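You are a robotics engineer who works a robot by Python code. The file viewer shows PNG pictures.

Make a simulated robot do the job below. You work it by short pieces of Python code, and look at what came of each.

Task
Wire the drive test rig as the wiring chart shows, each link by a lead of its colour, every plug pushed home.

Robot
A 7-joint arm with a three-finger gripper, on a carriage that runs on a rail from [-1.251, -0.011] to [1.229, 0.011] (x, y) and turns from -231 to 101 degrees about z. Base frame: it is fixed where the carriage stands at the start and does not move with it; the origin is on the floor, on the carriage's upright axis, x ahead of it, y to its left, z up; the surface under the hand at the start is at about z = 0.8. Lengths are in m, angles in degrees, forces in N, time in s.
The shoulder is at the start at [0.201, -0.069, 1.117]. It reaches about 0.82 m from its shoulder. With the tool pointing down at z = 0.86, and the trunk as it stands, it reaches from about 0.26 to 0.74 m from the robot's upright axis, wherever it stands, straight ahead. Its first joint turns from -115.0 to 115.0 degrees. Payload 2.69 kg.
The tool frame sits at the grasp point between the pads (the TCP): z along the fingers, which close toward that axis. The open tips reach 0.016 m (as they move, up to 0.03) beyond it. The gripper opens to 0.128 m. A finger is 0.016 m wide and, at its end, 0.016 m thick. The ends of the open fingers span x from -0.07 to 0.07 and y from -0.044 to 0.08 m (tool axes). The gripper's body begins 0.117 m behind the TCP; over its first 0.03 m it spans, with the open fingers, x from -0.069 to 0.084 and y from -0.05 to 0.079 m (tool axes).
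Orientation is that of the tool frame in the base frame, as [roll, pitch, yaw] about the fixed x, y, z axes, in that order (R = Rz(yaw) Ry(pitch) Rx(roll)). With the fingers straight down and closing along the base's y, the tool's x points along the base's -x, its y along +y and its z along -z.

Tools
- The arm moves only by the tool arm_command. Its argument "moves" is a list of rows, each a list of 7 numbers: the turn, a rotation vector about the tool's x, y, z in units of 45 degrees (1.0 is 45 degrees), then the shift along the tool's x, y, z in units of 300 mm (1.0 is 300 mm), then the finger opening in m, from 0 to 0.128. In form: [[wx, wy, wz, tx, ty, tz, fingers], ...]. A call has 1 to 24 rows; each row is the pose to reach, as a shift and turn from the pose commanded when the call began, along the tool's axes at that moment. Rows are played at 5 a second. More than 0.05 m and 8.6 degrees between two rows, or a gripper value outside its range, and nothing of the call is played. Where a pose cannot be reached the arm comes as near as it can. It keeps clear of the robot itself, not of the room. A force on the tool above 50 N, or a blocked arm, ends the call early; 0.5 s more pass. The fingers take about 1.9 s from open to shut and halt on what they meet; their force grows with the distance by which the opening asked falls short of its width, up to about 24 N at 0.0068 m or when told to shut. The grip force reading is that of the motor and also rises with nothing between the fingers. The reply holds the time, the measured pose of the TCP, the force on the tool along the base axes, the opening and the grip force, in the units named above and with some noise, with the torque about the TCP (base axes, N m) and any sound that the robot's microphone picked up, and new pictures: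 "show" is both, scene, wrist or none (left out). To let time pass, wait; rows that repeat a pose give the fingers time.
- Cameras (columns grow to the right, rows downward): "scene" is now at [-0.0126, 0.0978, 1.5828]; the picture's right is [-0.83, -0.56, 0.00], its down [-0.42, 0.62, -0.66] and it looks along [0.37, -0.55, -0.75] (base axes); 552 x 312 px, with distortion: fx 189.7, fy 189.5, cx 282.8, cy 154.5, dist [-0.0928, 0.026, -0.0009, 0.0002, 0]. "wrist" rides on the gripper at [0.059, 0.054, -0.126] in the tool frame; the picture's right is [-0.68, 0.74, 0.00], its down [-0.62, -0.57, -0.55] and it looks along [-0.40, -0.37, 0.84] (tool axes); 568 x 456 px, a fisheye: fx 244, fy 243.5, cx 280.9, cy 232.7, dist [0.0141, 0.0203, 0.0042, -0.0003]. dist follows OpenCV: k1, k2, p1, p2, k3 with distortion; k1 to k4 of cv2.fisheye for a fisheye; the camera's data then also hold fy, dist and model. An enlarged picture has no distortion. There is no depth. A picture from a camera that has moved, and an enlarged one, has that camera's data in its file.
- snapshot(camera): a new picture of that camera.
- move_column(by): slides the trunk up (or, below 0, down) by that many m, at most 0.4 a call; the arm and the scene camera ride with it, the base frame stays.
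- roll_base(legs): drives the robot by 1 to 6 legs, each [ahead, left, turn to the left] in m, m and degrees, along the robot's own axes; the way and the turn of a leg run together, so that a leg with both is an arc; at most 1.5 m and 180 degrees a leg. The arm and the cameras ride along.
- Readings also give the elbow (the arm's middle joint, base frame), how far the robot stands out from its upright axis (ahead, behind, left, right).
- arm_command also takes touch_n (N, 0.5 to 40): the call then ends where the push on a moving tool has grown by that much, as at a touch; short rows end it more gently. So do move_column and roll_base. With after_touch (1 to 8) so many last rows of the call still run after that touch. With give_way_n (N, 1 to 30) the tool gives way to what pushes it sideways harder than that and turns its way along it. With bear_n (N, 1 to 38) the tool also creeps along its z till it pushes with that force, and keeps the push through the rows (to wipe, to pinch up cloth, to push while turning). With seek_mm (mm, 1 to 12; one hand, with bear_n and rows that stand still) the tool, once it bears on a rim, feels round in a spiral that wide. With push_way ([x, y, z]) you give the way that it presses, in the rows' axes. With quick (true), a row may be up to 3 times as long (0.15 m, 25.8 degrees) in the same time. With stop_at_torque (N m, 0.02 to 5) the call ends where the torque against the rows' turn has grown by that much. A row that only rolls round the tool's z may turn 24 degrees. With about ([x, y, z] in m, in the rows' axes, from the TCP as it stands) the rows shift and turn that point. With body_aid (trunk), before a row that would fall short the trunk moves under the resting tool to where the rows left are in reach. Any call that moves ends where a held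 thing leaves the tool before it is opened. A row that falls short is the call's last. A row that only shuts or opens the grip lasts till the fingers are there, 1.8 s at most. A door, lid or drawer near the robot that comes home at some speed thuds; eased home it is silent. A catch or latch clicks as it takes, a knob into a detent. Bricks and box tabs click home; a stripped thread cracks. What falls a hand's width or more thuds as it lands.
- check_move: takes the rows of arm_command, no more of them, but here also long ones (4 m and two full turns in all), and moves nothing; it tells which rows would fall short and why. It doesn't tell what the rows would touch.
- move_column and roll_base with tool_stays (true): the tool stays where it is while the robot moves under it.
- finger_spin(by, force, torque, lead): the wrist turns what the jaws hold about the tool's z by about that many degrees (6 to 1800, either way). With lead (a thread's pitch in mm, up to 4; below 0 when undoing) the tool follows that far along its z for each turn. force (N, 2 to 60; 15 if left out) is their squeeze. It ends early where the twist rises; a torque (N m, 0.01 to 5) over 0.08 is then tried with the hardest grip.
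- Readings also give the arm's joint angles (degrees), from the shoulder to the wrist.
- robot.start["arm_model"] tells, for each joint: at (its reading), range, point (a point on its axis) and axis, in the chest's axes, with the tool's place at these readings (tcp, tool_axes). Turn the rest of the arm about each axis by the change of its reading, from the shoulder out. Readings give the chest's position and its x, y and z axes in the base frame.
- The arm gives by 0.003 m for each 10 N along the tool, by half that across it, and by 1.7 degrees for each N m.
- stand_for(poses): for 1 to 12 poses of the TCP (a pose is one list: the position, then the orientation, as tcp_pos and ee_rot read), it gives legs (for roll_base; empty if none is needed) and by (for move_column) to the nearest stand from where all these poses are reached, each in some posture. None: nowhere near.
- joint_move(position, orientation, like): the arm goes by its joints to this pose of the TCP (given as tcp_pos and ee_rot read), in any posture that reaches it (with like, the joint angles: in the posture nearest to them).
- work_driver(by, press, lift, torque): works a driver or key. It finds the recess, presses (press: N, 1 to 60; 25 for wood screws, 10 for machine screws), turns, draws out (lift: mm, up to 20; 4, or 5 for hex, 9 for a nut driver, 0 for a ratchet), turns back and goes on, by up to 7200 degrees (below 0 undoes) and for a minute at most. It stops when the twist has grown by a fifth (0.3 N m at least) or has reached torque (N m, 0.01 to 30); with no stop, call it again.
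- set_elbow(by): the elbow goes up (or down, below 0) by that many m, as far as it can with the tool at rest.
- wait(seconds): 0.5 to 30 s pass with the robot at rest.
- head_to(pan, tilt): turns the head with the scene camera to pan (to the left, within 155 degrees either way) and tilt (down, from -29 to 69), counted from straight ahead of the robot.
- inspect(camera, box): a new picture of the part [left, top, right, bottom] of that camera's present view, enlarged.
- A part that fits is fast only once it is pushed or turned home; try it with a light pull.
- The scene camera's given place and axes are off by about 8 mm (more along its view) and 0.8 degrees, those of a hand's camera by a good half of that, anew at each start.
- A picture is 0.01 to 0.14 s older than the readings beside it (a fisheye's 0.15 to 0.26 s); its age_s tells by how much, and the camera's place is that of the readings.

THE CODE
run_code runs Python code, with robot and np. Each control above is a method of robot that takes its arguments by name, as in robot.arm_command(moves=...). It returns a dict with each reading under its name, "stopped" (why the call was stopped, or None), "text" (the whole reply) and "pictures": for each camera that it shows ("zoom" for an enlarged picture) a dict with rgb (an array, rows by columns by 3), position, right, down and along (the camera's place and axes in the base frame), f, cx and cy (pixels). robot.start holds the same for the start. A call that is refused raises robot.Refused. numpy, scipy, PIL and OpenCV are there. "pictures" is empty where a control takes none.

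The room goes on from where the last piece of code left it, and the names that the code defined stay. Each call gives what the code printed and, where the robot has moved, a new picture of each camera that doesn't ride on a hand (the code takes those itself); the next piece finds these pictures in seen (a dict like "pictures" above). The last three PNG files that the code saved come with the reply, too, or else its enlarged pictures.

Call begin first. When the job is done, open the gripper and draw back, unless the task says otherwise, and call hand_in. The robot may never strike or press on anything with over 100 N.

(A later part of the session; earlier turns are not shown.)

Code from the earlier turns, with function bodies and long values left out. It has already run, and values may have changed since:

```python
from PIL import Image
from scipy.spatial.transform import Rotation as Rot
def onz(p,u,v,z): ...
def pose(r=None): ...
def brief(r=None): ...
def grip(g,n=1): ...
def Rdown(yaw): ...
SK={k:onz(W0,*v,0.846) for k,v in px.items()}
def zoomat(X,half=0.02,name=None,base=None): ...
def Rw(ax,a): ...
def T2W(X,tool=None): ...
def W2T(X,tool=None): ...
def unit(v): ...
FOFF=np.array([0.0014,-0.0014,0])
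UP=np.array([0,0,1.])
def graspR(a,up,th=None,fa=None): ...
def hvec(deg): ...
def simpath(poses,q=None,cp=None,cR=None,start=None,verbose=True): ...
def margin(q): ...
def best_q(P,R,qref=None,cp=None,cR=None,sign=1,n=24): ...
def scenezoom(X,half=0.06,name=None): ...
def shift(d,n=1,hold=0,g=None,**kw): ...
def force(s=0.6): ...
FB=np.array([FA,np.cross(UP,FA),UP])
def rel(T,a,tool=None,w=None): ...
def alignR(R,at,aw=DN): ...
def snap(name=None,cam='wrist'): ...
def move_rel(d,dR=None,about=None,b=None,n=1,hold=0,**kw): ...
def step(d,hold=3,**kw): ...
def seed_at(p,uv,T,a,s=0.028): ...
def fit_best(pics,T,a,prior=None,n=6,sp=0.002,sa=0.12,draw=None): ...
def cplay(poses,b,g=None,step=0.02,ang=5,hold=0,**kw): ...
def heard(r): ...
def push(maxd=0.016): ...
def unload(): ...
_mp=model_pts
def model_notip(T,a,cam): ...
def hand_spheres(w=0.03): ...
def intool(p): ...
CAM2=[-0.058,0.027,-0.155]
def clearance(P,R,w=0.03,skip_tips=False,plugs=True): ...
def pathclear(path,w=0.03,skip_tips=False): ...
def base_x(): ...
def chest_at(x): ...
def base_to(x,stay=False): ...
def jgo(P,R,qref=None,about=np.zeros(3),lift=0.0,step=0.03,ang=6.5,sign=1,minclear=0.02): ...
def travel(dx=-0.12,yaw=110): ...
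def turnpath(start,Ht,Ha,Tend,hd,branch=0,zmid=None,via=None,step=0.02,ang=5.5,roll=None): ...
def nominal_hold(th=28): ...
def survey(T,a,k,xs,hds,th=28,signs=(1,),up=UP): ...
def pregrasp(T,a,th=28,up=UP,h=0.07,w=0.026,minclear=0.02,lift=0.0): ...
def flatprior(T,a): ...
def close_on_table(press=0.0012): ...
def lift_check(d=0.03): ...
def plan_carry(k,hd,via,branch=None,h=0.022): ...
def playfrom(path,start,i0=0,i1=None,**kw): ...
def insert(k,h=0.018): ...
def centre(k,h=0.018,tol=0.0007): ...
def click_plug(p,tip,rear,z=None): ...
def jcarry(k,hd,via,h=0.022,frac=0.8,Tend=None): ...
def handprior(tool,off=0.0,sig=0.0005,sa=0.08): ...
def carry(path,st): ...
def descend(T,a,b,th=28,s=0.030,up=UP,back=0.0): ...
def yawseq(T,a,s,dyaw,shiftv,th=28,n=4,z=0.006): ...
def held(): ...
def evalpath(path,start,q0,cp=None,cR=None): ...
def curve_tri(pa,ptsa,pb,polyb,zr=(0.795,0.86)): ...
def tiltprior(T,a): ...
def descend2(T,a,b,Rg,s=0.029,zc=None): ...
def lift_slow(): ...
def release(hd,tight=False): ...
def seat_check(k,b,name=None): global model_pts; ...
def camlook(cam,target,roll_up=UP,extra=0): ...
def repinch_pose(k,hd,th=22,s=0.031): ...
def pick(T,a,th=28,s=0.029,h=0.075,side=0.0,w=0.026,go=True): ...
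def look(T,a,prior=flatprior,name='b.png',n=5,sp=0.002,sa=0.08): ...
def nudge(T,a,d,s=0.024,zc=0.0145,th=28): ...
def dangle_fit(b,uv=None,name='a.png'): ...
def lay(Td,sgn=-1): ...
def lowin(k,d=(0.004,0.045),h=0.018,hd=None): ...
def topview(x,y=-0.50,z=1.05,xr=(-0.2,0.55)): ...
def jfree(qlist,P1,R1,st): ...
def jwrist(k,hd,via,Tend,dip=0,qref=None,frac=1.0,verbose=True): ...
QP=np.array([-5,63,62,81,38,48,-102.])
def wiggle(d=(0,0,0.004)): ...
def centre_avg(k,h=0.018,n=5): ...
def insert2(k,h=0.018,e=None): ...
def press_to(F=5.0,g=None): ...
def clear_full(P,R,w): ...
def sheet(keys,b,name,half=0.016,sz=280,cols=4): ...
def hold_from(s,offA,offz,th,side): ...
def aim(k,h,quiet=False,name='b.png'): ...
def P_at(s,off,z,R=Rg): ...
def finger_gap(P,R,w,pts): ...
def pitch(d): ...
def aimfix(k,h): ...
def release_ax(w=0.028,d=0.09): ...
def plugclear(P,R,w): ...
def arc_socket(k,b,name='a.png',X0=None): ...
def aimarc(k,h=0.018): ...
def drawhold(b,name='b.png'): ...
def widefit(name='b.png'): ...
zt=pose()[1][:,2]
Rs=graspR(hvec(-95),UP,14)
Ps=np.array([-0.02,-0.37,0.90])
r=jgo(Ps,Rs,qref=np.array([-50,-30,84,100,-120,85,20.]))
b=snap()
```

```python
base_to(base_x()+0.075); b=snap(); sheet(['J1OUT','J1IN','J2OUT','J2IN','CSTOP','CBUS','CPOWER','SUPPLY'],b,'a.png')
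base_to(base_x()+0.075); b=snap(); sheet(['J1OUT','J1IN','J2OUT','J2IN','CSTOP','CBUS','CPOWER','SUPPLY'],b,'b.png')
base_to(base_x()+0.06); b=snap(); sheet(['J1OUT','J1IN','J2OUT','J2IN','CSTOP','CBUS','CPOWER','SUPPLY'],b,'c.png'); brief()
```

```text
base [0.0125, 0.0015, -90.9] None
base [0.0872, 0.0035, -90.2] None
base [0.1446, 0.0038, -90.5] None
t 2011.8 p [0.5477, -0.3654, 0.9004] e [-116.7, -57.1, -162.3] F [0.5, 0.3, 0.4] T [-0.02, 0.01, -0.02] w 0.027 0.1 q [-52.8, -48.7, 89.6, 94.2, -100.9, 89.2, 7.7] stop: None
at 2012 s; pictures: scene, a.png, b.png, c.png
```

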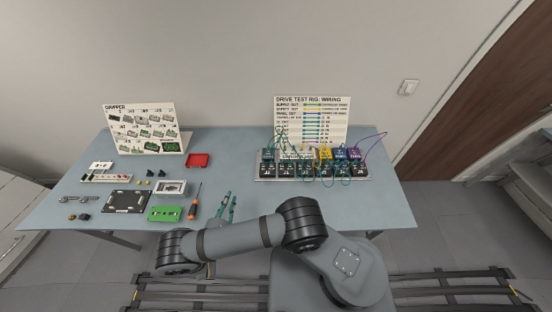

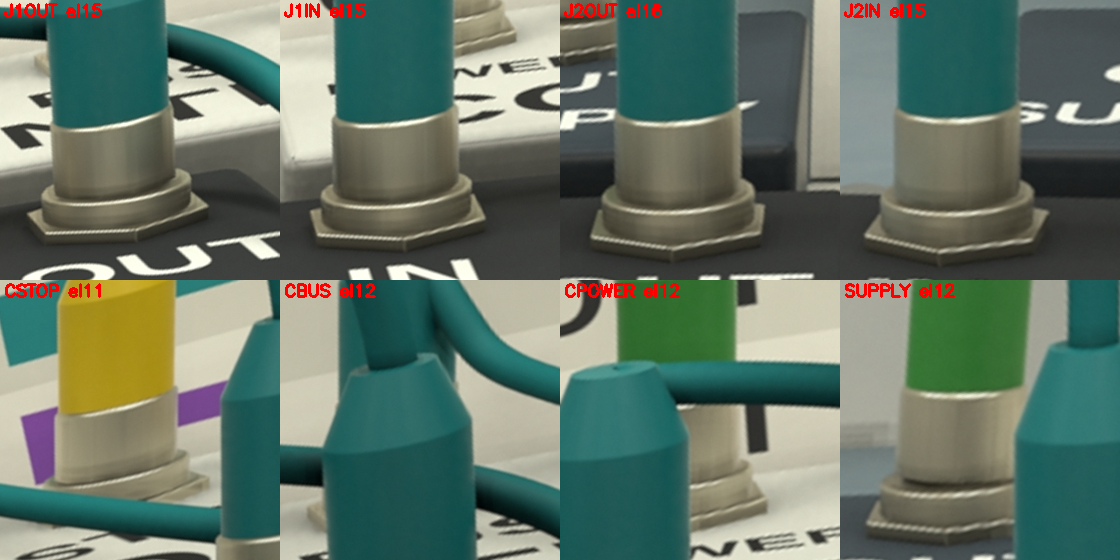

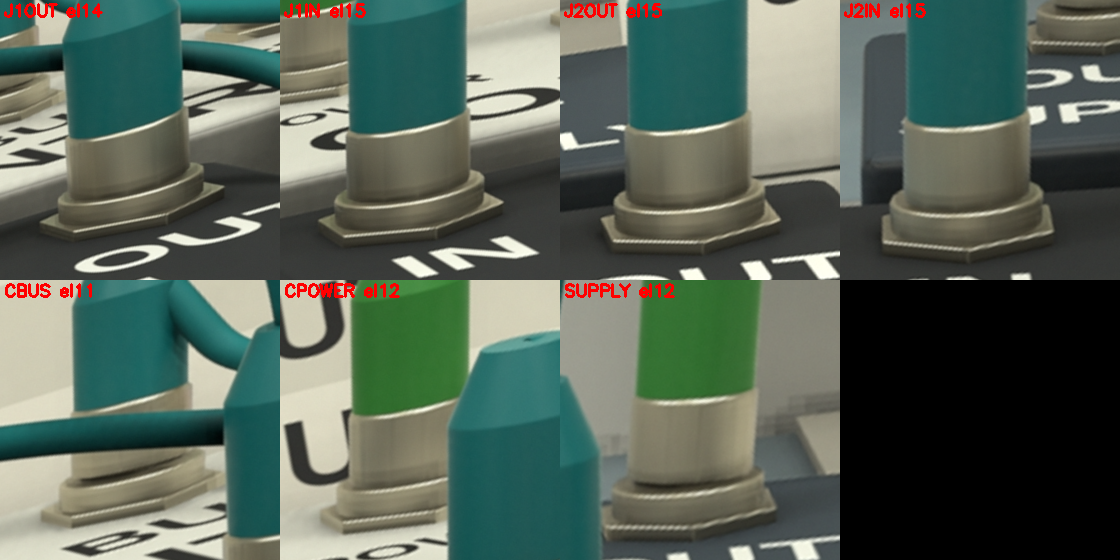

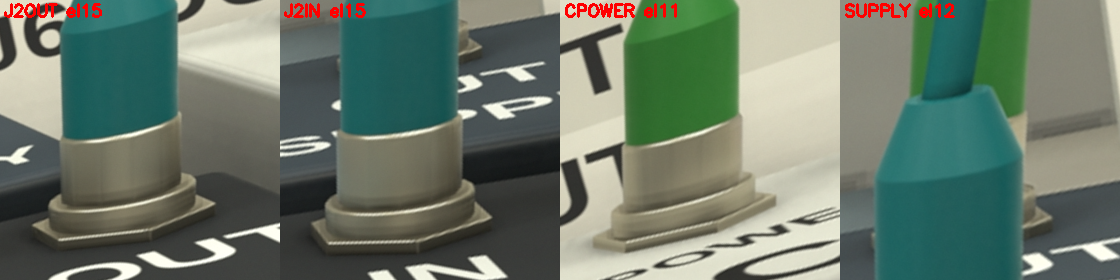

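```python
force(0.5); brief()
Rv=graspR(hvec(-165),UP,22); Pv=np.array([0.53,-0.62,0.93])
print(clearance(Pv,Rv,0.027), np.round(T2W(np.array([0.059,0.054,-0.126]),(Pv,Rv)),3), np.round(T2W(CAM2,(Pv,Rv)),3))
for x in (0.14,0.3,0.45):
    cp,cR=chest_at(x); q=best_q(Pv,Rv,qref=np.array([-40,0,84,90,-90,80,10.]),cp=cp,cR=cR,n=10); print(x,None if q is None else (np.round(q),round(margin(q))))
scenezoom([0.65,-0.6,0.85],0.35,'a.png')
```

```text
t 2012.3 p [0.5477, -0.3654, 0.9004] e [-116.7, -57.1, -162.3] F [0.4, -0.2, -0.7] T [0.0, -0.01, 0.02] w 0.027 0.0 q [-52.8, -48.7, 89.6, 94.2, -100.9, 89.2, 7.7] stop: None
(np.float64(0.08611269307872074), 'plugs') [ 0.614 -0.518  1.   ] [ 0.693 -0.582  0.929]
0.14 None
0.3 None
0.45 (array([-39.,   7.,  87.,  61., -93.,  95., -29.]), 59)
at 2012 s; pictures: scene, a.png
```

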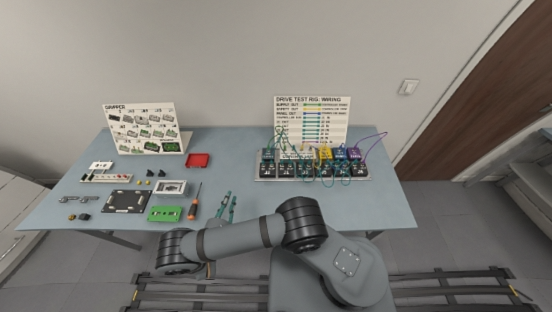

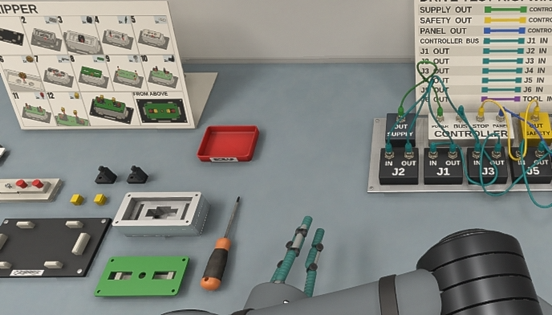

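```python
move_rel([0,-0.03,0.12],n=6)
jgo([base_x()+0.2,-0.44,1.10],Rw([1,0,0],10)@Rdown(110))
base_to(0.55)
grip(0.128); jgo([0.22,-0.47,1.10],Rw([1,0,0],30)@Rdown(132)); force(0.6); brief()
bt1=snap('a.png'); zt1=zoomat([0.28,-0.66,0.93],0.14,'b.png',bt1); scenezoom([0.28,-0.66,0.93],0.14,'c.png')
```

```text
jgo n 22 q [-18. -11.  17. 113. -13.  68. -13.] err 0.0002 margin 34 clear (np.float64(0.18), 'table', 0) ymin -0.44
base [0.5553, 0.0089, -89.7] None
jgo n 17 q [  31.    0.   56.   49.  -60.  126. -117.] err 0.0001 margin 29 clear (np.float64(0.165), 'plugs', 16) ymin -0.47
t 2028.6 p [0.2208, -0.4708, 1.0982] e [158.6, -21.8, 136.3] F [0.2, -1.2, 0.1] T [-0.01, 0.02, -0.01] w 0.128 0.0 q [31.0, 0.3, 56.6, 47.9, -60.3, 126.7, -118.0] stop: None
at 2029 s; pictures: scene, a.png, b.png, c.png
```

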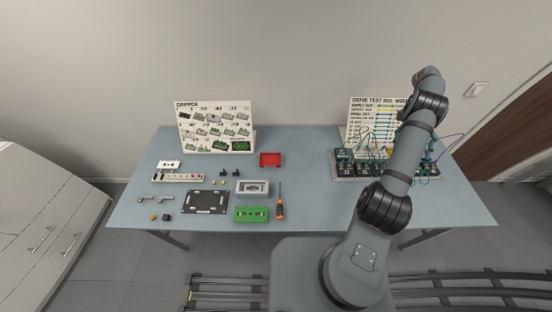

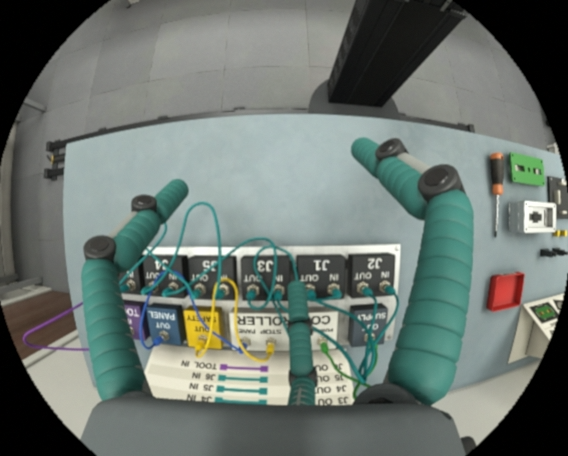

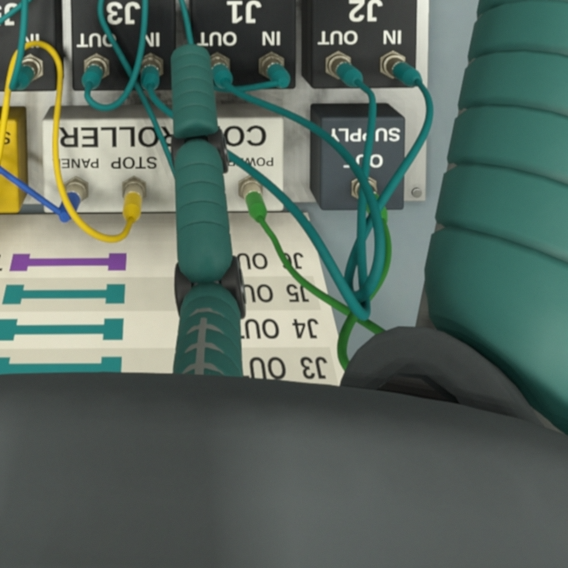

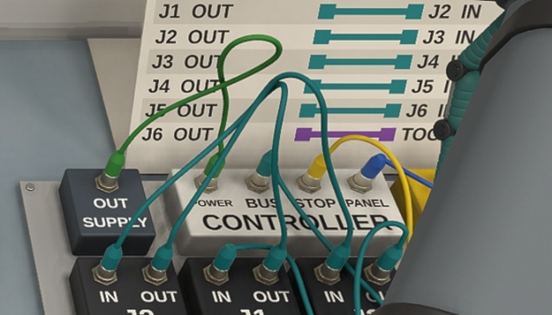

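```python
grip(0.0)
jgo([0.36,-0.45,1.12],Rdown(140))
base_to(0.34)
Rv=Rdown(150); X=SK['CBUS']
def Ptop(k,dz,R=Rv): return SK[k]+[0,0,0.036+dz]-R@(FOFF+[0,0,0.0296])
jgo(Ptop('CBUS',0.20)+[-0.02,0.05,0],Rv)
b=snap(); qs,w_=simpath([(Ptop('CBUS',0.15)+[-0.02,-0.005,0],Rv),(Ptop('CBUS',0.03),Rv),(Ptop('CBUS',-0.005),Rv)])
r=cplay([(Ptop('CBUS',0.15)+[-0.02,-0.005,0],Rv),(Ptop('CBUS',0.07)+[-0.012,-0.005,0],Rv),(Ptop('CBUS',0.035),Rv)],b,step=0.008,touch_n=3); force(0.8); brief()
b=snap('a.png'); zoomat(X+[0,0,0.03],0.04,'b.png',b); scenezoom([0.26,-0.68,0.93],0.12,'c.png')
```

```text
jgo n 6 q [ 27.  -0.   9. 119. -16.  61. -93.] err 0.0001 margin 27 clear (np.float64(0.219), 'plugs', 0) ymin -0.467
base [0.342, 0.0063, -89.8] None
jgo n 7 q [ 15.  -5.  39.  70. -24.  84. -94.] err 0.0 margin 28 clear (np.float64(0.198), 'plugs', 5) ymin -0.645
[ 13.  -4.  57.  46. -27.  91. -96.] 0.0001
[ 12.  -5.  65.  60. -18.  65. -85.] 0.0001
[ 12.  -5.  70.  58. -16.  61. -83.] 0.0001
t 2046.3 p [0.2514, -0.6932, 0.9517] e [-179.9, 0.0, 149.8] F [0.4, -0.7, -0.6] T [0.02, 0.01, -0.02] w 0.0024 23.8 q [12.3, -5.1, 63.5, 60.6, -17.9, 65.4, -84.5] stop: None
at 2046 s; pictures: scene, a.png, b.png, c.png
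```

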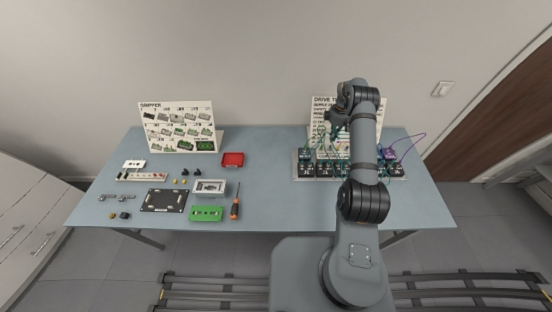

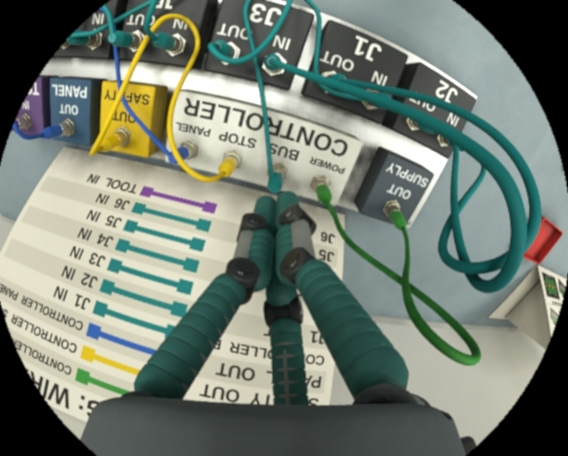

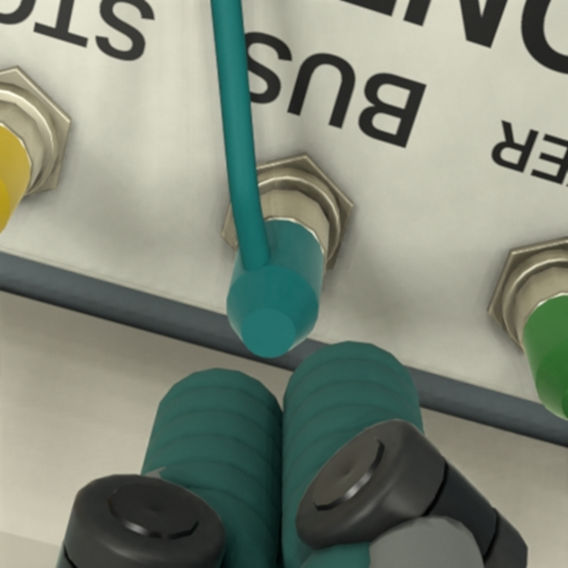

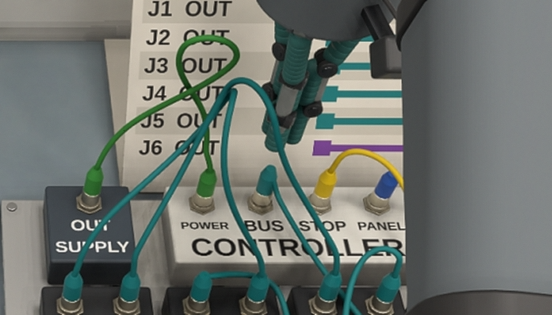

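```python
z=zoomat(X+[0,0,0.03],0.04,None,b)
top=onz(z,268,333,0.8843); hexc=onz(z,287,218,0.843); print(np.round((top-X)*1e3,1),np.round((hexc-X)*1e3,1))
tipw=T2W(FOFF+[0,0,0.0296],b['tool']); tgt=np.array([(top[0]+hexc[0])/2,(top[1]+hexc[1])/2,0.884]); d=tgt-tipw; print(np.round(d*1e3,1))
r=move_rel([d[0],d[1],d[2]+0.006],n=8,touch_n=3); print(r['stopped'] and 'touch',r['force'])
if not r['stopped']:
    r=move_rel([0,0,-0.010],n=12,touch_n=3); print(r['stopped'] and 'touch',r['force'],r['tcp_pos'])
    for i in range(8):
        r=move_rel([0,0,-0.001],hold=3); f=r.get('mean force'); print(i+1,f,r['gripper_width'],r['tcp_pos'],heard(r))
        if f[2]>14: break
b=snap(); zoomat(X+[0,0,0.015],0.03,'b.png',b)
```

```text
[-1.8 -3.6 36.1] [-0.5 -0.5 -5.2]
[ -2.7  -3.1 -37.4]
None [0.7, 0.8, 0.7]
touch [0.4, -0.2, 1.5] [0.2474, -0.6965, 0.9113]
1 [0.13, 0.02, 2.08] 0.0024 [0.2474, -0.6964, 0.9112] []
2 [0.03, 0.16, 4.61] 0.0024 [0.2474, -0.6962, 0.9112] []
3 [-0.28, 0.88, 5.95] 0.0024 [0.248, -0.6958, 0.9117] []
4 [0.18, 0.8, 8.37] 0.0024 [0.248, -0.6957, 0.9117] []
5 [0.06, 0.81, 10.09] 0.0024 [0.248, -0.6956, 0.9116] []
6 [0.25, 2.19, 11.63] 0.0024 [0.2481, -0.6962, 0.9115] []
7 [-0.08, 1.67, 13.24] 0.0024 [0.2482, -0.6962, 0.9115] []
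8 [-0.18, 1.56, 15.35] 0.0024 [0.2482, -0.6962, 0.9114] []
at 2059 s; pictures: scene, b.png
```

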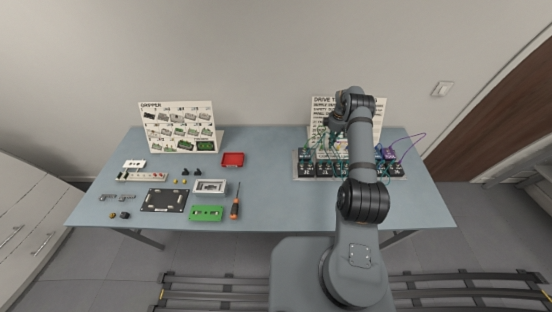

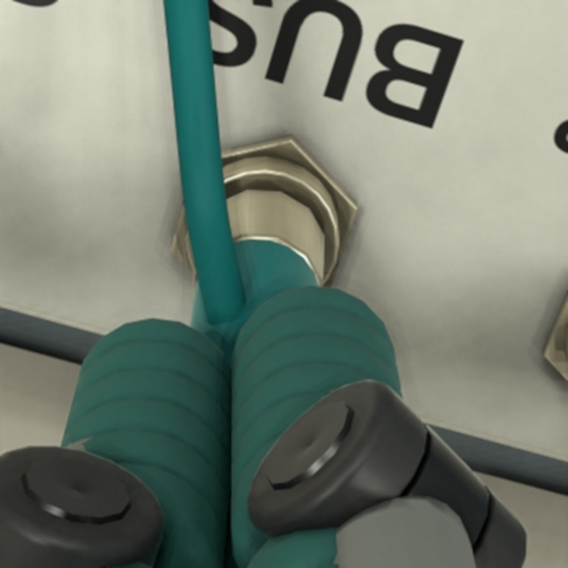

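```python
for i in range(4):
    r=move_rel([0.0004,0.001,0],hold=3); f=r.get('mean force'); print(i+1,f,r['gripper_width'],r['tcp_pos'],heard(r))
    if abs(f[1])>4: break
b=snap(); zoomat(X+[0,0,0.015],0.03,'a.png',b)
r=move_rel([0,0,0.012],n=6); r=move_rel([0,0,0.033],n=5); force(0.6); brief()
b=snap(); z=zoomat(X+[0,0,0.03],0.04,'b.png',b)
```

```text
1 [0.04, 1.36, 15.63] 0.0024 [0.2486, -0.6972, 0.9103] []
2 [-0.56, 1.61, 13.61] 0.0024 [0.249, -0.6956, 0.9113] []
3 [-0.64, 1.1, 15.06] 0.0024 [0.2492, -0.6935, 0.9105] []
4 [-1.0, 0.88, 13.08] 0.0024 [0.2492, -0.6926, 0.9095] []
t 2066.0 p [0.2509, -0.6916, 0.9436] e [180.0, 0.0, 149.8] F [-0.7, 0.1, -1.0] T [-0.04, -0.01, 0.01] w 0.0024 24.0 q [12.4, -5.1, 64.6, 60.4, -17.5, 64.4, -84.3] stop: None
at 2066 s; pictures: scene, a.png, b.png
```

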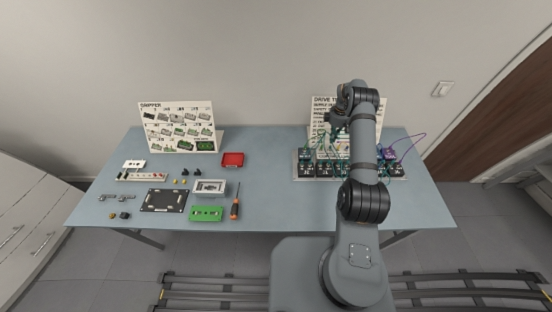

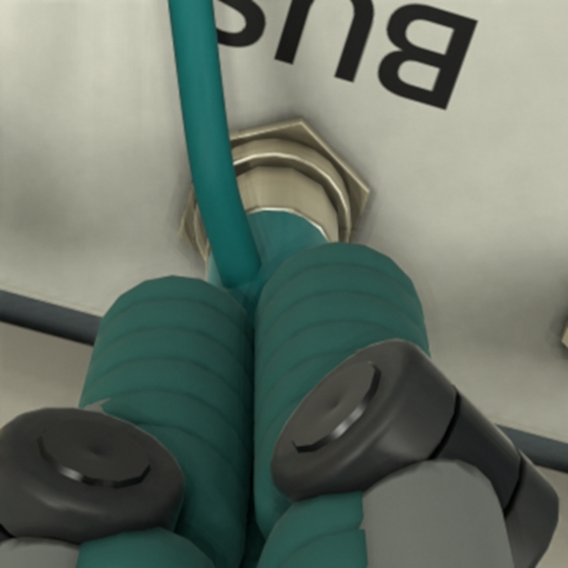

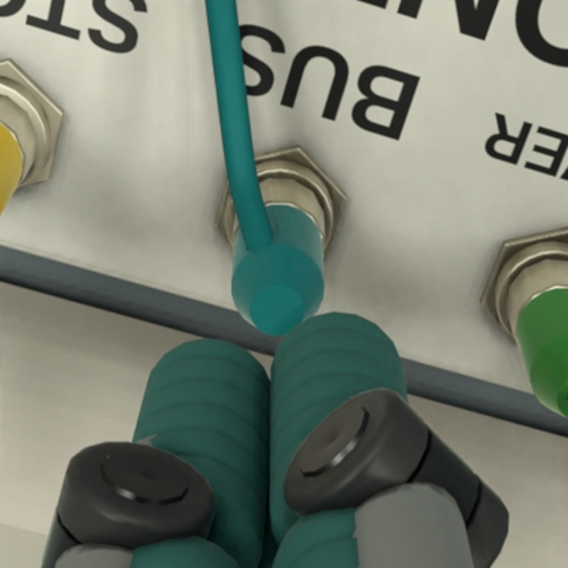

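```python
top=onz(z,277,308,0.884); hexc=onz(z,282,207,0.843); print(np.round((top-X)*1e3,1),np.round((hexc-X)*1e3,1),'lean mm',np.round((top-hexc)[:2]*1e3,1))
zoomat(SK['SUPPLY']+[0,0,0.03],0.05,'a.png',b); zoomat(X+[0,0,0.005],0.016,'b.png',b)
```

```text
[-0.9  0.5 35.8] [-0.7  0.8 -5.2] lean mm [-0.1 -0.3]
at 2066 s; pictures: a.png, b.png
```

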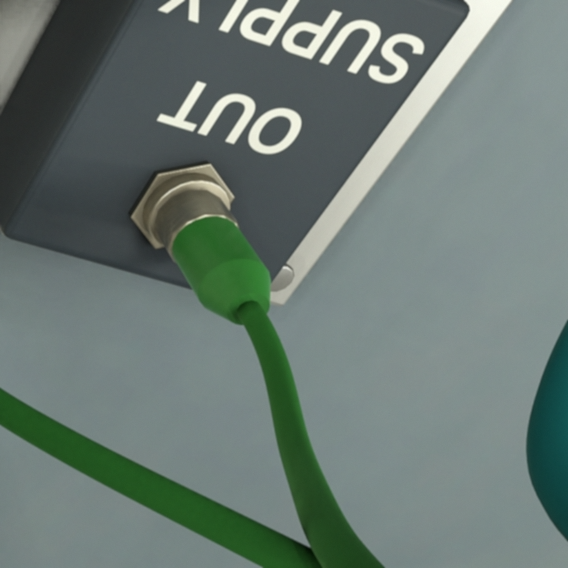

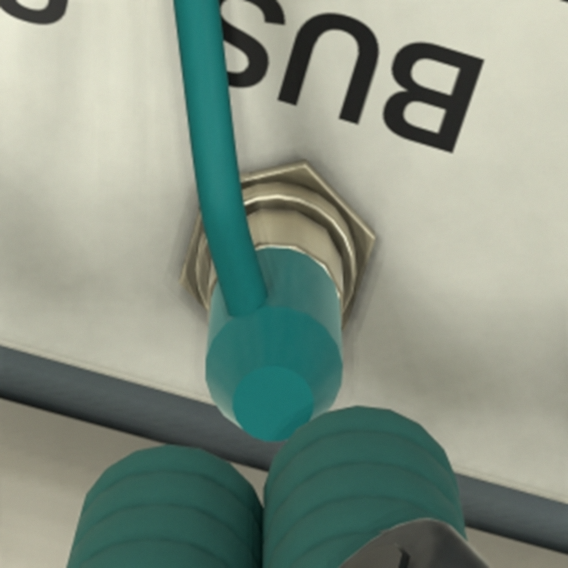

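```python
z=zoomat(SK['SUPPLY']+[0,0,0.03],0.05,None,b)
print('SUPPLY lean',np.round((onz(z,250,305,0.884)-onz(z,183,208,0.843))[:2]*1e3,1))
r=cplay([(Ptop('CBUS',0.07)+[-0.012,-0.005,0],Rv),(Ptop('CBUS',0.15)+[-0.02,-0.005,0],Rv),(Ptop('CBUS',0.20)+[-0.02,0.05,0],Rv)],b,step=0.01,touch_n=3); brief()
move_rel([0.05,0.15,0.0],n=6)
for hd in (180,-165,-150):
    P,R=repinch_pose('SUPPLY',hd,th=24,s=0.031); 
    print(hd,'cam',np.round(T2W(np.array([0.059,0.054,-0.126]),(P,R)),3),'cam2',np.round(T2W(CAM2,(P,R)),3))
    for x in (0.2,0.34,0.5):
        cp,cR=chest_at(x); q=best_q(P,R,qref=np.array([-10,-20,70,70,-40,80,130.]),cp=cp,cR=cR,n=8); print('  ',x,None if q is None else (np.round(q),round(margin(q))))
```

```text
SUPPLY lean [-3.3 -1.1]
t 2074.2 p [0.2297, -0.6452, 1.1126] e [-179.9, 0.0, 149.8] F [1.0, -0.2, -0.1] T [0.01, 0.01, -0.01] w 0.0024 24.3 q [15.2, -5.4, 39.5, 69.7, -24.2, 83.7, -93.4] stop: None
180 cam [ 0.479 -0.77   0.995] cam2 [ 0.411 -0.689  1.057]
   0.2 None
   0.34 (array([ -9.,  -8.,  83.,  38., -48.,  81., 126.]), 36)
   0.5 (array([ -8.,   8.,  76.,  57., -47.,  61., 124.]), 48)
-165 cam [ 0.496 -0.745  0.995] cam2 [ 0.409 -0.683  1.057]
   0.2 None
   0.34 (array([-10.,  -7.,  73.,  63., -48.,  59., 129.]), 43)
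   0.5 (array([ -4.,   4.,  69.,  74., -51.,  44., 126.]), 34)
-150 cam [ 0.506 -0.716  0.995] cam2 [ 0.405 -0.679  1.057]
   0.2 (array([-14., -18.,  79.,  48., -47.,  67., 121.]), 46)
   0.34 (array([ -5., -14.,  67.,  77., -52.,  44., 131.]), 34)
   0.5 (array([ 16., -22.,  65.,  84., -57.,  35., 130.]), 25)
at 2076 s; pictures: scene, 3339_zoom.png
```

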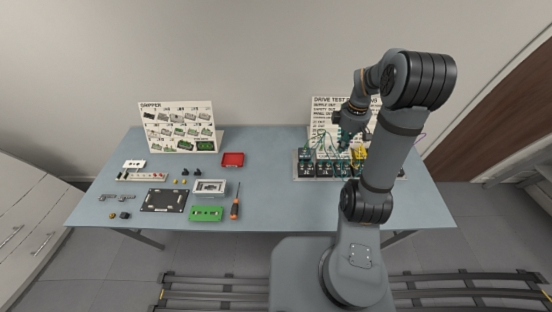

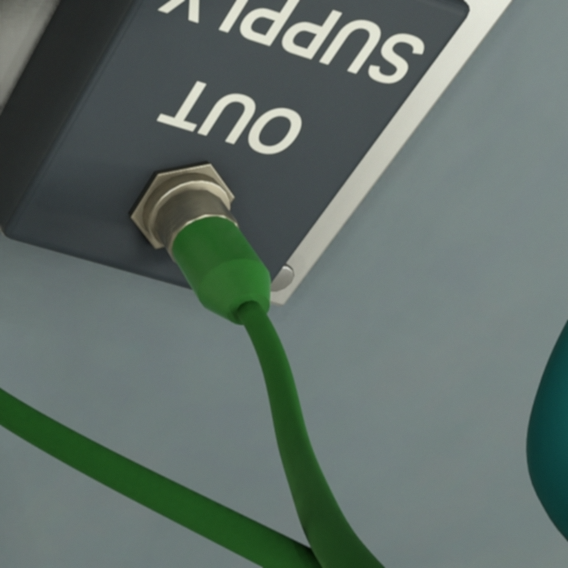

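```python
grip(0.034)
base_to(0.52); 
P,R=repinch_pose('SUPPLY',180,th=30,s=0.031)
jgo([0.58,-0.52,1.10],R,qref=np.array([-8,8,50,80,-47,61,124.]))
b=snap(); seq=[(P+[0.11,0.02,0.10],R),(P+[0.07,0,0.035],R)]; qs,w_=simpath(seq+[(P,R)])
r=cplay(seq,b,step=0.015,touch_n=4); force(0.6); brief()
b=snap('a.png'); z=zoomat(SK['SUPPLY']+[0,0,0.015],0.03,'b.png',b); scenezoom([0.42,-0.68,0.93],0.13,'c.png')
```

```text
base [0.5237, 0.0026, -89.9] None
jgo n 27 q [-35.  17.  27. 107. -53.  72. 138.] err 0.0001 margin 27 clear (np.float64(0.21), 'plugs', 4) ymin -0.52
[-21.  11.  62.  64. -54.  75. 126.] 0.0001
[-17.  11.  74.  54. -55.  71. 126.] 0.0001
[-12.  14.  79.  53. -55.  64. 126.] 0.0001
t 2097.8 p [0.4759, -0.6943, 0.9215] e [164.1, 25.5, -33.3] F [-0.3, 0.5, -0.2] T [-0.04, -0.01, 0.01] w 0.034 0.0 q [-16.7, 11.0, 73.9, 54.5, -54.4, 70.5, 126.2] stop: None
at 2098 s; pictures: scene, a.png, b.png, c.png
```

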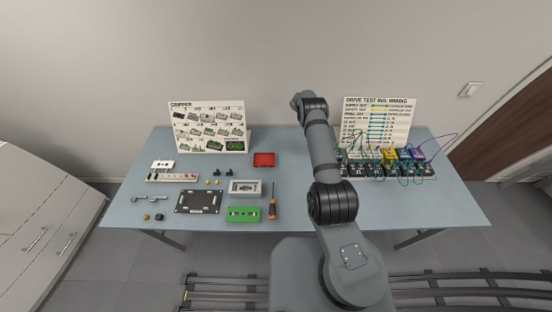

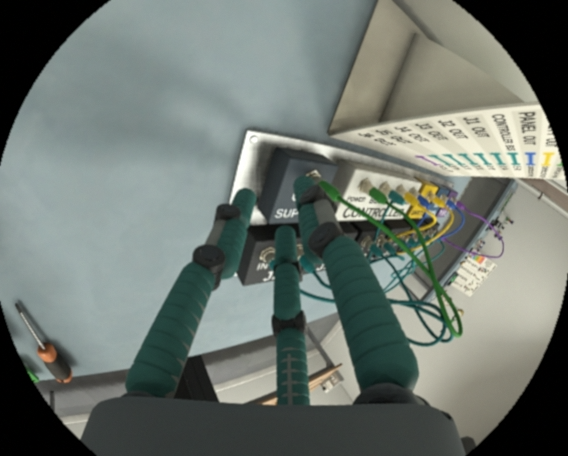

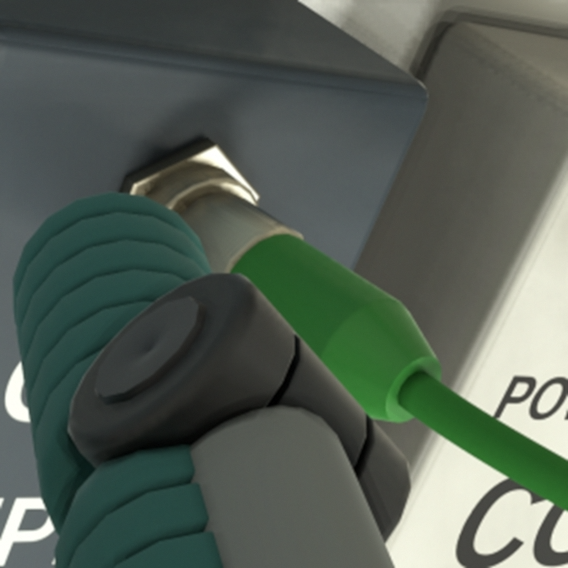

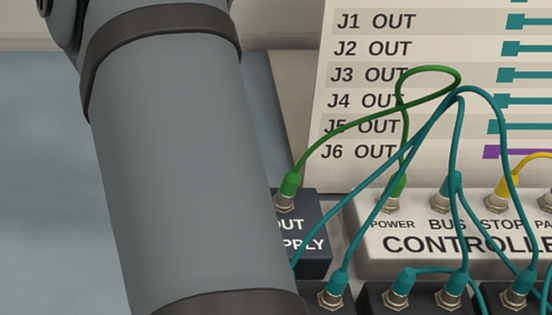

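```python
lean=np.array([-0.0022,-0.0007,0])
r=cplay([(P+lean+[0.03,0,0.008],R),(P+lean,R)],b,step=0.005,touch_n=3); force(0.6); brief()
b=snap('a.png'); X=SK['SUPPLY']; z=zoomat(X+[0,0,0.012],0.028,None,b)
model_pts=model_notip
try: T,a,inf=fit_best([z],X-[0,0,0.008],unit([0.08,0.03,-1]),lambda T,a:[(T[2]-0.84)/0.001,(a[0]-0.08)/0.03,(a[1]-0.03)/0.03],n=6,sp=0.0015,sa=0.03,draw='b.png')
finally: model_pts=_mp
print(np.round((T-X)*1e3,1),a,inf,rel(T,a,b['tool'],0.0185))
```

```text
t 2102.3 p [0.4069, -0.695, 0.8871] e [163.8, 26.0, -33.9] F [-0.1, 0.5, -1.2] T [0.03, 0.04, -0.03] w 0.034 0.1 q [-12.2, 13.1, 79.4, 51.7, -55.4, 64.7, 125.5] stop: None
[ 1.1 -0.2 -7.9] [ 0.0881  0.0363 -0.9955] {'n': 60, 'inl': 57, 'med': 0.02} pinch 29.8 mm from tip, axis offset (A,side,z) [ 1.2  0.  -0.8] mm, theta 35.2, side angle -2.0
at 2102 s; pictures: scene, a.png, b.png
```

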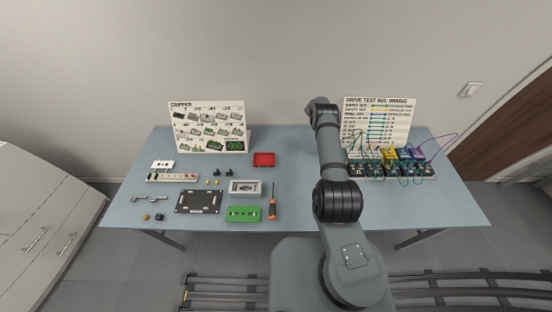

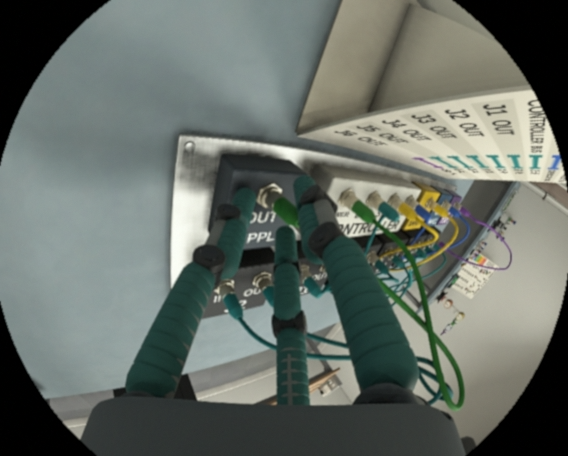

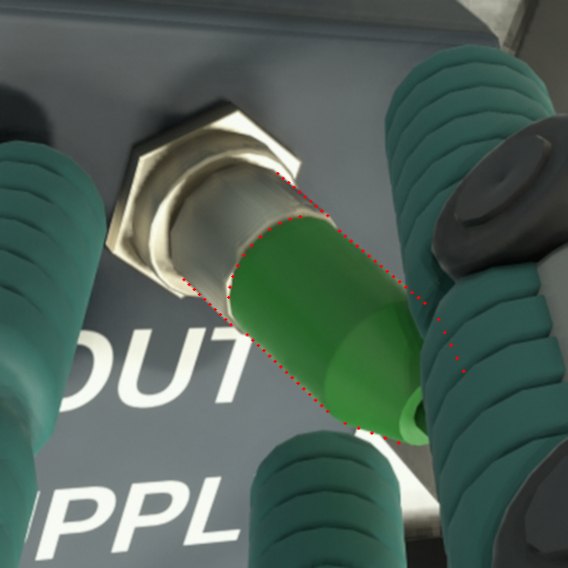

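```python
def straighten(k,a,pre=(0,0,0)):
    if np.linalg.norm(pre)>0: move_rel(pre)
    grip(0.022); r=shift([0,0,0],g=0.0,hold=3); f,_=force(0.5); print('closed',r['gripper_width'],f)
    for i in range(6):
        r=move_rel([0,0,-0.0015],hold=3); f=r.get('mean force'); print(' press',i+1,f,r['gripper_width'],heard(r))
        if f[2]>10: break
    dR=alignR(np.eye(3),a); about=W2T(SK[k]-[0,0,0.003]-[0,0,0.004],pose())
    half=Rot.from_rotvec(Rot.from_matrix(dR).as_rotvec()/2).as_matrix()
    for i in range(2):
        r=move_rel([0,0,-0.0005],half,about,n=3,hold=3); print(' turn',r.get('mean force'),r['torque'],heard(r))
    for i in range(3):
        if r.get('mean force')[2]>13.5: break
        r=move_rel([0,0,-0.001],hold=3); print(' press',r.get('mean force'),heard(r))
    unload()
def leanfit(k,b,a0,name='b.png'):
    global model_pts
    X=SK[k]; z=zoomat(X+[0,0,0.012],0.028,None,b); model_pts=model_notip
    try: T,a,inf=fit_best([z],X-[0,0,0.008],unit(a0),lambda T,a:[(T[2]-0.84)/0.001,(a[0]-a0[0])/0.06,(a[1]-a0[1])/0.06],n=8,sp=0.0015,sa=0.03,draw=name)
    finally: model_pts=_mp
    print(k,np.round((T-X)*1e3,1),'lean deg',np.round(np.degrees(a[:2]),1),inf,rel(T,a,b['tool'],0.0185)); return T,a
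straighten('SUPPLY',a,pre=[0.0012,0,0])
grip(0.034); force(0.5); b=snap('a.png'); T,a=leanfit('SUPPLY',b,np.array([0.03,0.01,-1]))
```

```text
closed 0.0181 [-1.4  2.6  0.1]
 press 1 [-1.41, 1.08, 3.47] 0.0181 []
 press 2 [-0.55, 2.47, 6.14] 0.0181 []
 press 3 [-1.03, 3.67, 10.11] 0.0181 []
 turn [-2.12, 2.35, 9.62] [0.07, 0.25, -0.08] []
 turn [-3.7, 3.0, 10.67] [0.12, 0.26, -0.09] []
 press [-3.62, 3.59, 12.32] []
 press [-3.73, 3.87, 13.93] []
unloaded [-3.9  1.3 -0.8]
SUPPLY [ 1.9  0.4 -8.4] lean deg [-0.2 -1. ] {'n': 57, 'inl': 54, 'med': 0.034} pinch 31.8 mm from tip, axis offset (A,side,z) [-1.1 -0.5  0.8] mm, theta 35.3, side angle -1.1
at 2116 s; pictures: scene, a.png, b.png
```

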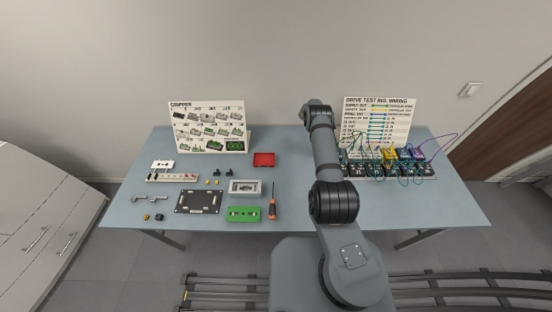

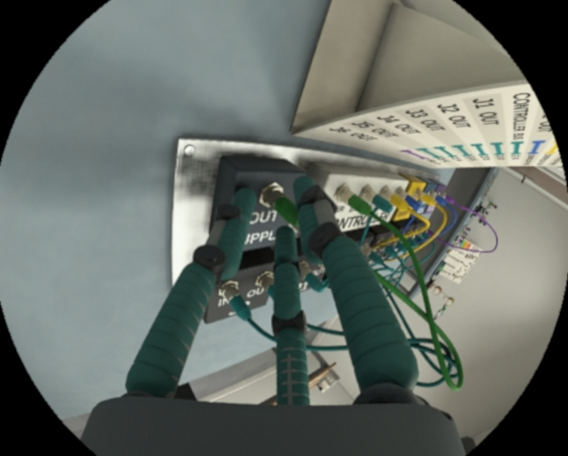

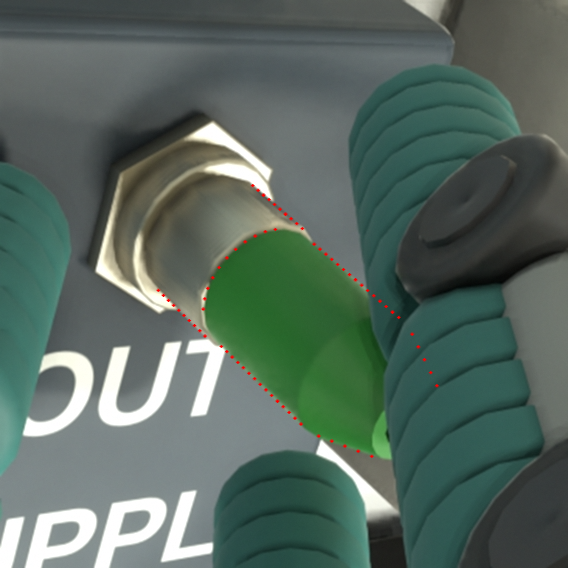

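```python
r=move_rel([0.04,0,0.012],n=8,touch_n=3); print(r['stopped'])
r=move_rel([0.07,0.02,0.09],n=8,touch_n=3); print(r['stopped'])
r=move_rel([0.06,0.17,0.10],n=8,touch_n=4); brief()
P,R=repinch_pose('J6OUT',-65,th=28,s=0.031); print(plugclear(P+[0,0,0.0],R,0.034))
jgo([0.62,-0.43,1.10],Rw([1,0,0],10)@Rdown(110))
base_to(0.17)
jgo(P+[-0.03,0.12,0.15],R,qref=QP)
b=snap(); seq=[(P+[-0.03,0.06,0.03],R),(P+[-0.014,0.03,0.008],R)]; qs,w_=simpath(seq+[(P,R)])
r=cplay(seq,b,step=0.012,touch_n=4); force(0.6); brief()
b=snap('a.png'); T,a=leanfit('J6OUT',b,np.array([-0.03,0.0,-1]))
```

```text
None
None
t 2132.2 p [0.5815, -0.5033, 1.0857] e [158.5, 29.1, -36.7] F [-0.3, 0.5, -0.4] T [0.01, 0.02, 0.01] w 0.0335 0.1 q [-39.2, 18.4, 28.5, 112.1, -59.1, 69.6, 149.9] stop: None
('J6OUT', np.float64(6.3))
jgo n 23 q [-12.  -2.  10. 124. -15.  65. -26.] err 0.0002 margin 23 clear (np.float64(0.236), 'plugs', 0) ymin -0.5
base [0.169, 0.0001, -89.4] None
jgo n 15 q [  42.   17.   30.  119.   37.   45. -107.] err 0.0 margin 18 clear (np.float64(0.166), 'plugs', 13) ymin -0.461
[  36.   17.   54.  107.   58.   35. -120.] 0.0
[  33.   16.   59.  103.   63.   33. -120.] 0.0
[  32.   14.   62.   99.   63.   32. -115.] 0.0
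t 2151.4 p [-0.1439, -0.5508, 0.8958] e [165.1, 24.0, 81.5] F [1.2, -0.1, -0.2] T [0.01, -0.04, 0.02] w 0.0335 0.1 q [32.4, 18.1, 59.4, 102.2, 62.0, 33.4, -119.4] stop: None
Traceback (most recent call last):
  File "code284", line 10, in <module>
    b=snap('a.png'); T,a=leanfit('J6OUT',b,np.array([-0.03,0.0,-1]))
                         ~~~~~~~^^^^^^^^^^^^^^^^^^^^^^^^^^^^^^^^^^^^
  File "code283", line 18, in leanfit
    try: T,a,inf=fit_best([z],X-[0,0,0.008],unit(a0),lambda T,a:[(T[2]-0.84)/0.001,(a[0]-a0[0])/0.06,(a[1]-a0[1])/0.06],n=8,sp=0.0015,sa=0.03,draw=name)
                 ~~~~~~~~^^^^^^^^^^^^^^^^^^^^^^^^^^^^^^^^^^^^^^^^^^^^^^^^^^^^^^^^^^^^^^^^^^^^^^^^^^^^^^^^^^^^^^^^^^^^^^^^^^^^^^^^^^^^^^^^^^^^^^^^^^^^^^^
  File "code44", line 13, in fit_best
    return fit_plug(pics,best[1],best[2],prior,ranges=(0.6,),draw=draw)
                         ~~~~^^^
TypeError: 'NoneType' object is not subscriptable
at 2151 s; pictures: scene, a.png
```

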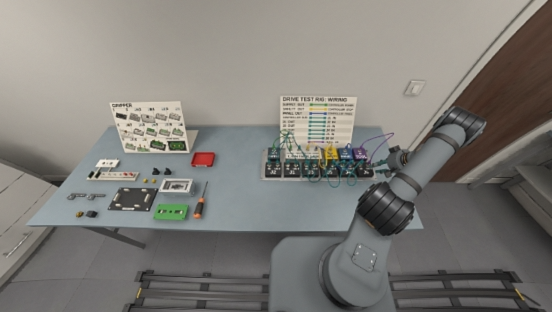

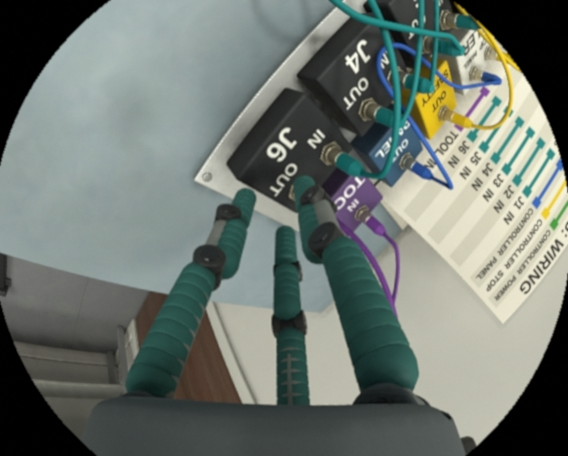

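```python
r=cplay([(P+[0.001,0,0],R)],b,step=0.004,touch_n=3); force(0.6); brief()
b=snap('a.png'); T,a=leanfit('J6OUT',b,np.array([-0.03,0.0,-1]))
```

```text
t 2154.3 p [-0.1292, -0.5796, 0.8877] e [165.1, 24.1, 81.6] F [0.7, -0.6, 0.0] T [-0.01, 0.01, -0.04] w 0.0335 0.1 q [30.4, 16.1, 61.6, 98.4, 62.5, 32.5, -115.2] stop: None
J6OUT [-0.7  1.2 -6.8] lean deg [-3.7 -0. ] {'n': 57, 'inl': 53, 'med': 0.016} pinch 30.8 mm from tip, axis offset (A,side,z) [ 1.4  0.8 -0.7] mm, theta 29.5, side angle -3.5
at 2154 s; pictures: scene, a.png, b.png
```

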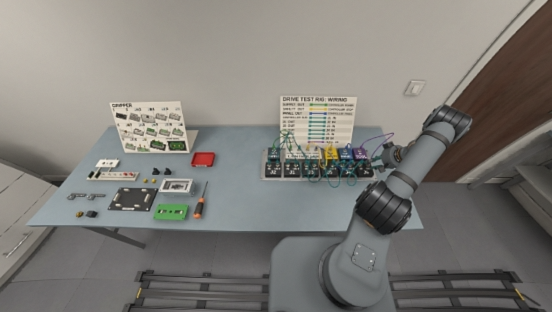

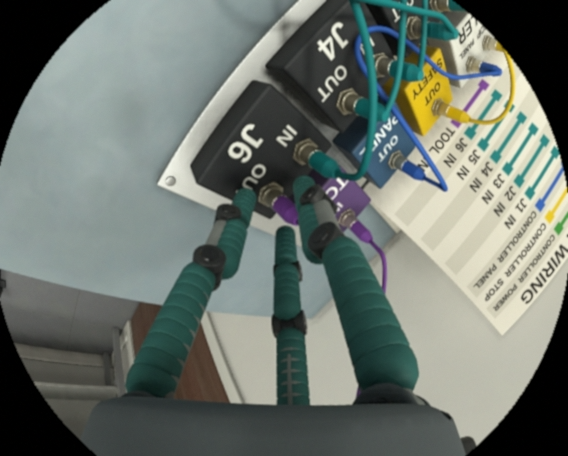

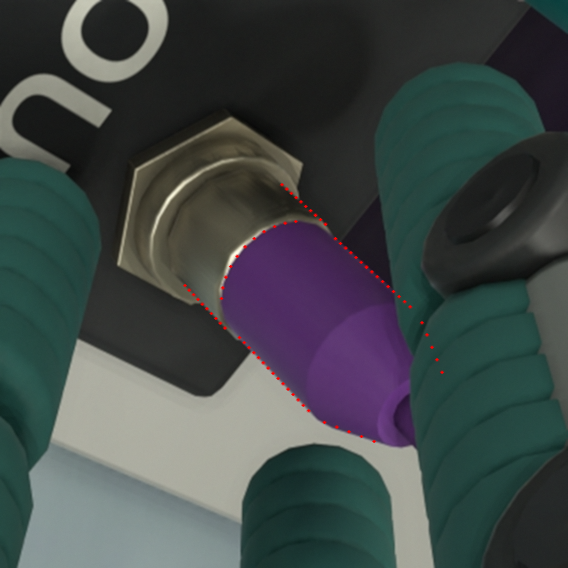

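```python
pre=b['tool'][1]@(FB.T@np.array([0.0014,0.0008,-0.0007])); pre[2]=0; print(pre)
straighten('J6OUT',a,pre=pre)
grip(0.034); force(0.5); b=snap('a.png'); T,a=leanfit('J6OUT',b,np.array([-0.01,0.0,-1]))
```

```text
[0.0001 0.0018 0.    ]
closed 0.0182 [-0.5 -0.7  0.8]
 press 1 [-0.05, -0.04, 4.24] 0.0182 []
 press 2 [0.03, -0.2, 6.44] 0.0182 []
 press 3 [0.31, -0.17, 8.33] 0.0182 []
 press 4 [0.54, -0.21, 12.4] 0.0182 []
 turn [0.65, 0.47, 12.89] [-0.23, -0.01, 0.02] []
 turn [1.2, -0.85, 15.14] [-0.33, -0.04, 0.03] []
unloaded [-0.7 -0.8 -0.5]
J6OUT [-1.5  2.4 -7.1] lean deg [ 1.1 -0.6] {'n': 57, 'inl': 55, 'med': 0.037} pinch 31.8 mm from tip, axis offset (A,side,z) [ 0.6  0.  -0.3] mm, theta 28.6, side angle -2.2
at 2166 s; pictures: scene, a.png, b.png
```

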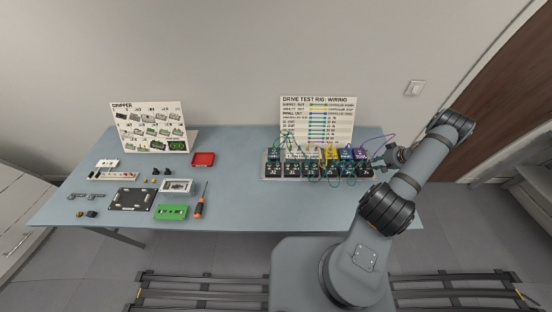

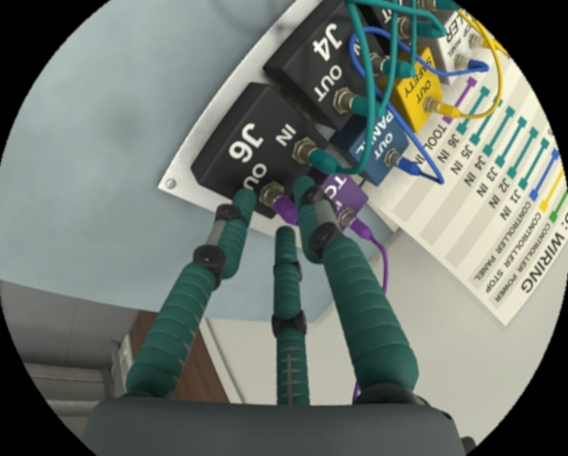

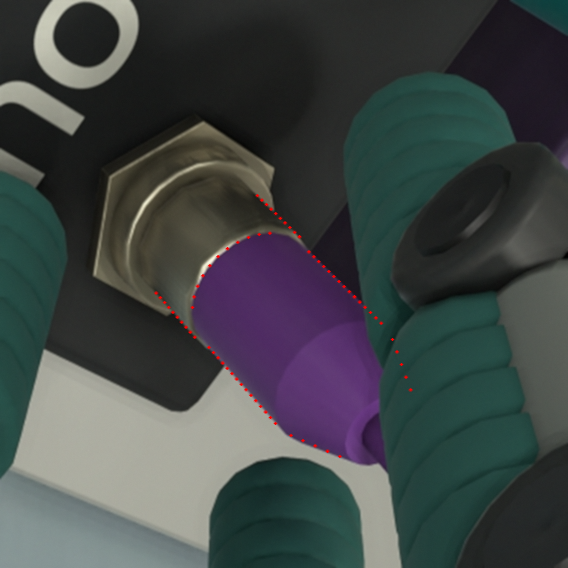

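```python
r=move_rel([-0.014,0.03,0.01],n=8,touch_n=3); print(r['stopped'])
r=move_rel([-0.02,0.09,0.13],n=8,touch_n=4); print(r['stopped']); grip(0.027)
jgo([base_x()-0.15,-0.42,1.10],Rw([1,0,0],10)@Rdown(110))
jgo([base_x()+0.15,-0.42,1.10],Rw([1,0,0],10)@Rdown(110))
base_to(-0.45)
r=jgo([base_x()+0.40,-0.37,0.91],Rs,qref=np.array([-50,-30,84,100,-120,85,20.])); force(0.6); brief()
b=snap(); sheet(['J6OUT','J6IN','J4OUT','TOOL'],b,'a.png')
base_to(-0.11); b=snap(); sheet(['J3IN','J1OUT','CSTOP','CBUS'],b,'t1.png')
base_to(-0.07); b=snap(); sheet(['J1OUT','J1IN','CBUS','CPOWER'],b,'t2.png')
base_to(0.09); b=snap(); sheet(['J2OUT','J2IN','CPOWER','SUPPLY'],b,'t3.png')
Image.fromarray(np.vstack([np.array(Image.open(n)) for n in ('a.png','t1.png','t2.png','t3.png')])).save('b.png')
```

```text
None
None
jgo n 8 q [ 19.   3.  11. 123. -22.  65. -56.] err 0.0 margin 24 clear (np.float64(0.165), 'plugs', 0) ymin -0.455
jgo n 10 q [-16.  -5.  11. 124. -13.  65. -19.] err 0.0 margin 16 clear (np.float64(0.232), 'plugs', 9) ymin -0.42
base [-0.4452, -0.0035, -89.7] None
jgo n 22 q [ -56.  -44.   88.   99. -103.   89.   10.] err 0.0 margin 26 clear (np.float64(0.077), 'table', 21) ymin -0.423
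t 2189.8 p [-0.0442, -0.3686, 0.9099] e [-116.3, -57.1, -162.5] F [0.0, -0.1, 0.8] T [0.0, 0.0, 0.0] w 0.0269 0.1 q [-55.1, -44.9, 87.7, 98.2, -102.2, 88.9, 9.9] stop: None
base [-0.109, 0.0037, -88.8] None
base [-0.0676, -0.0012, -89.2] None
base [0.0895, 0.0002, -89.0] None
at 2197 s; pictures: scene, t2.png, t3.png, b.png
```

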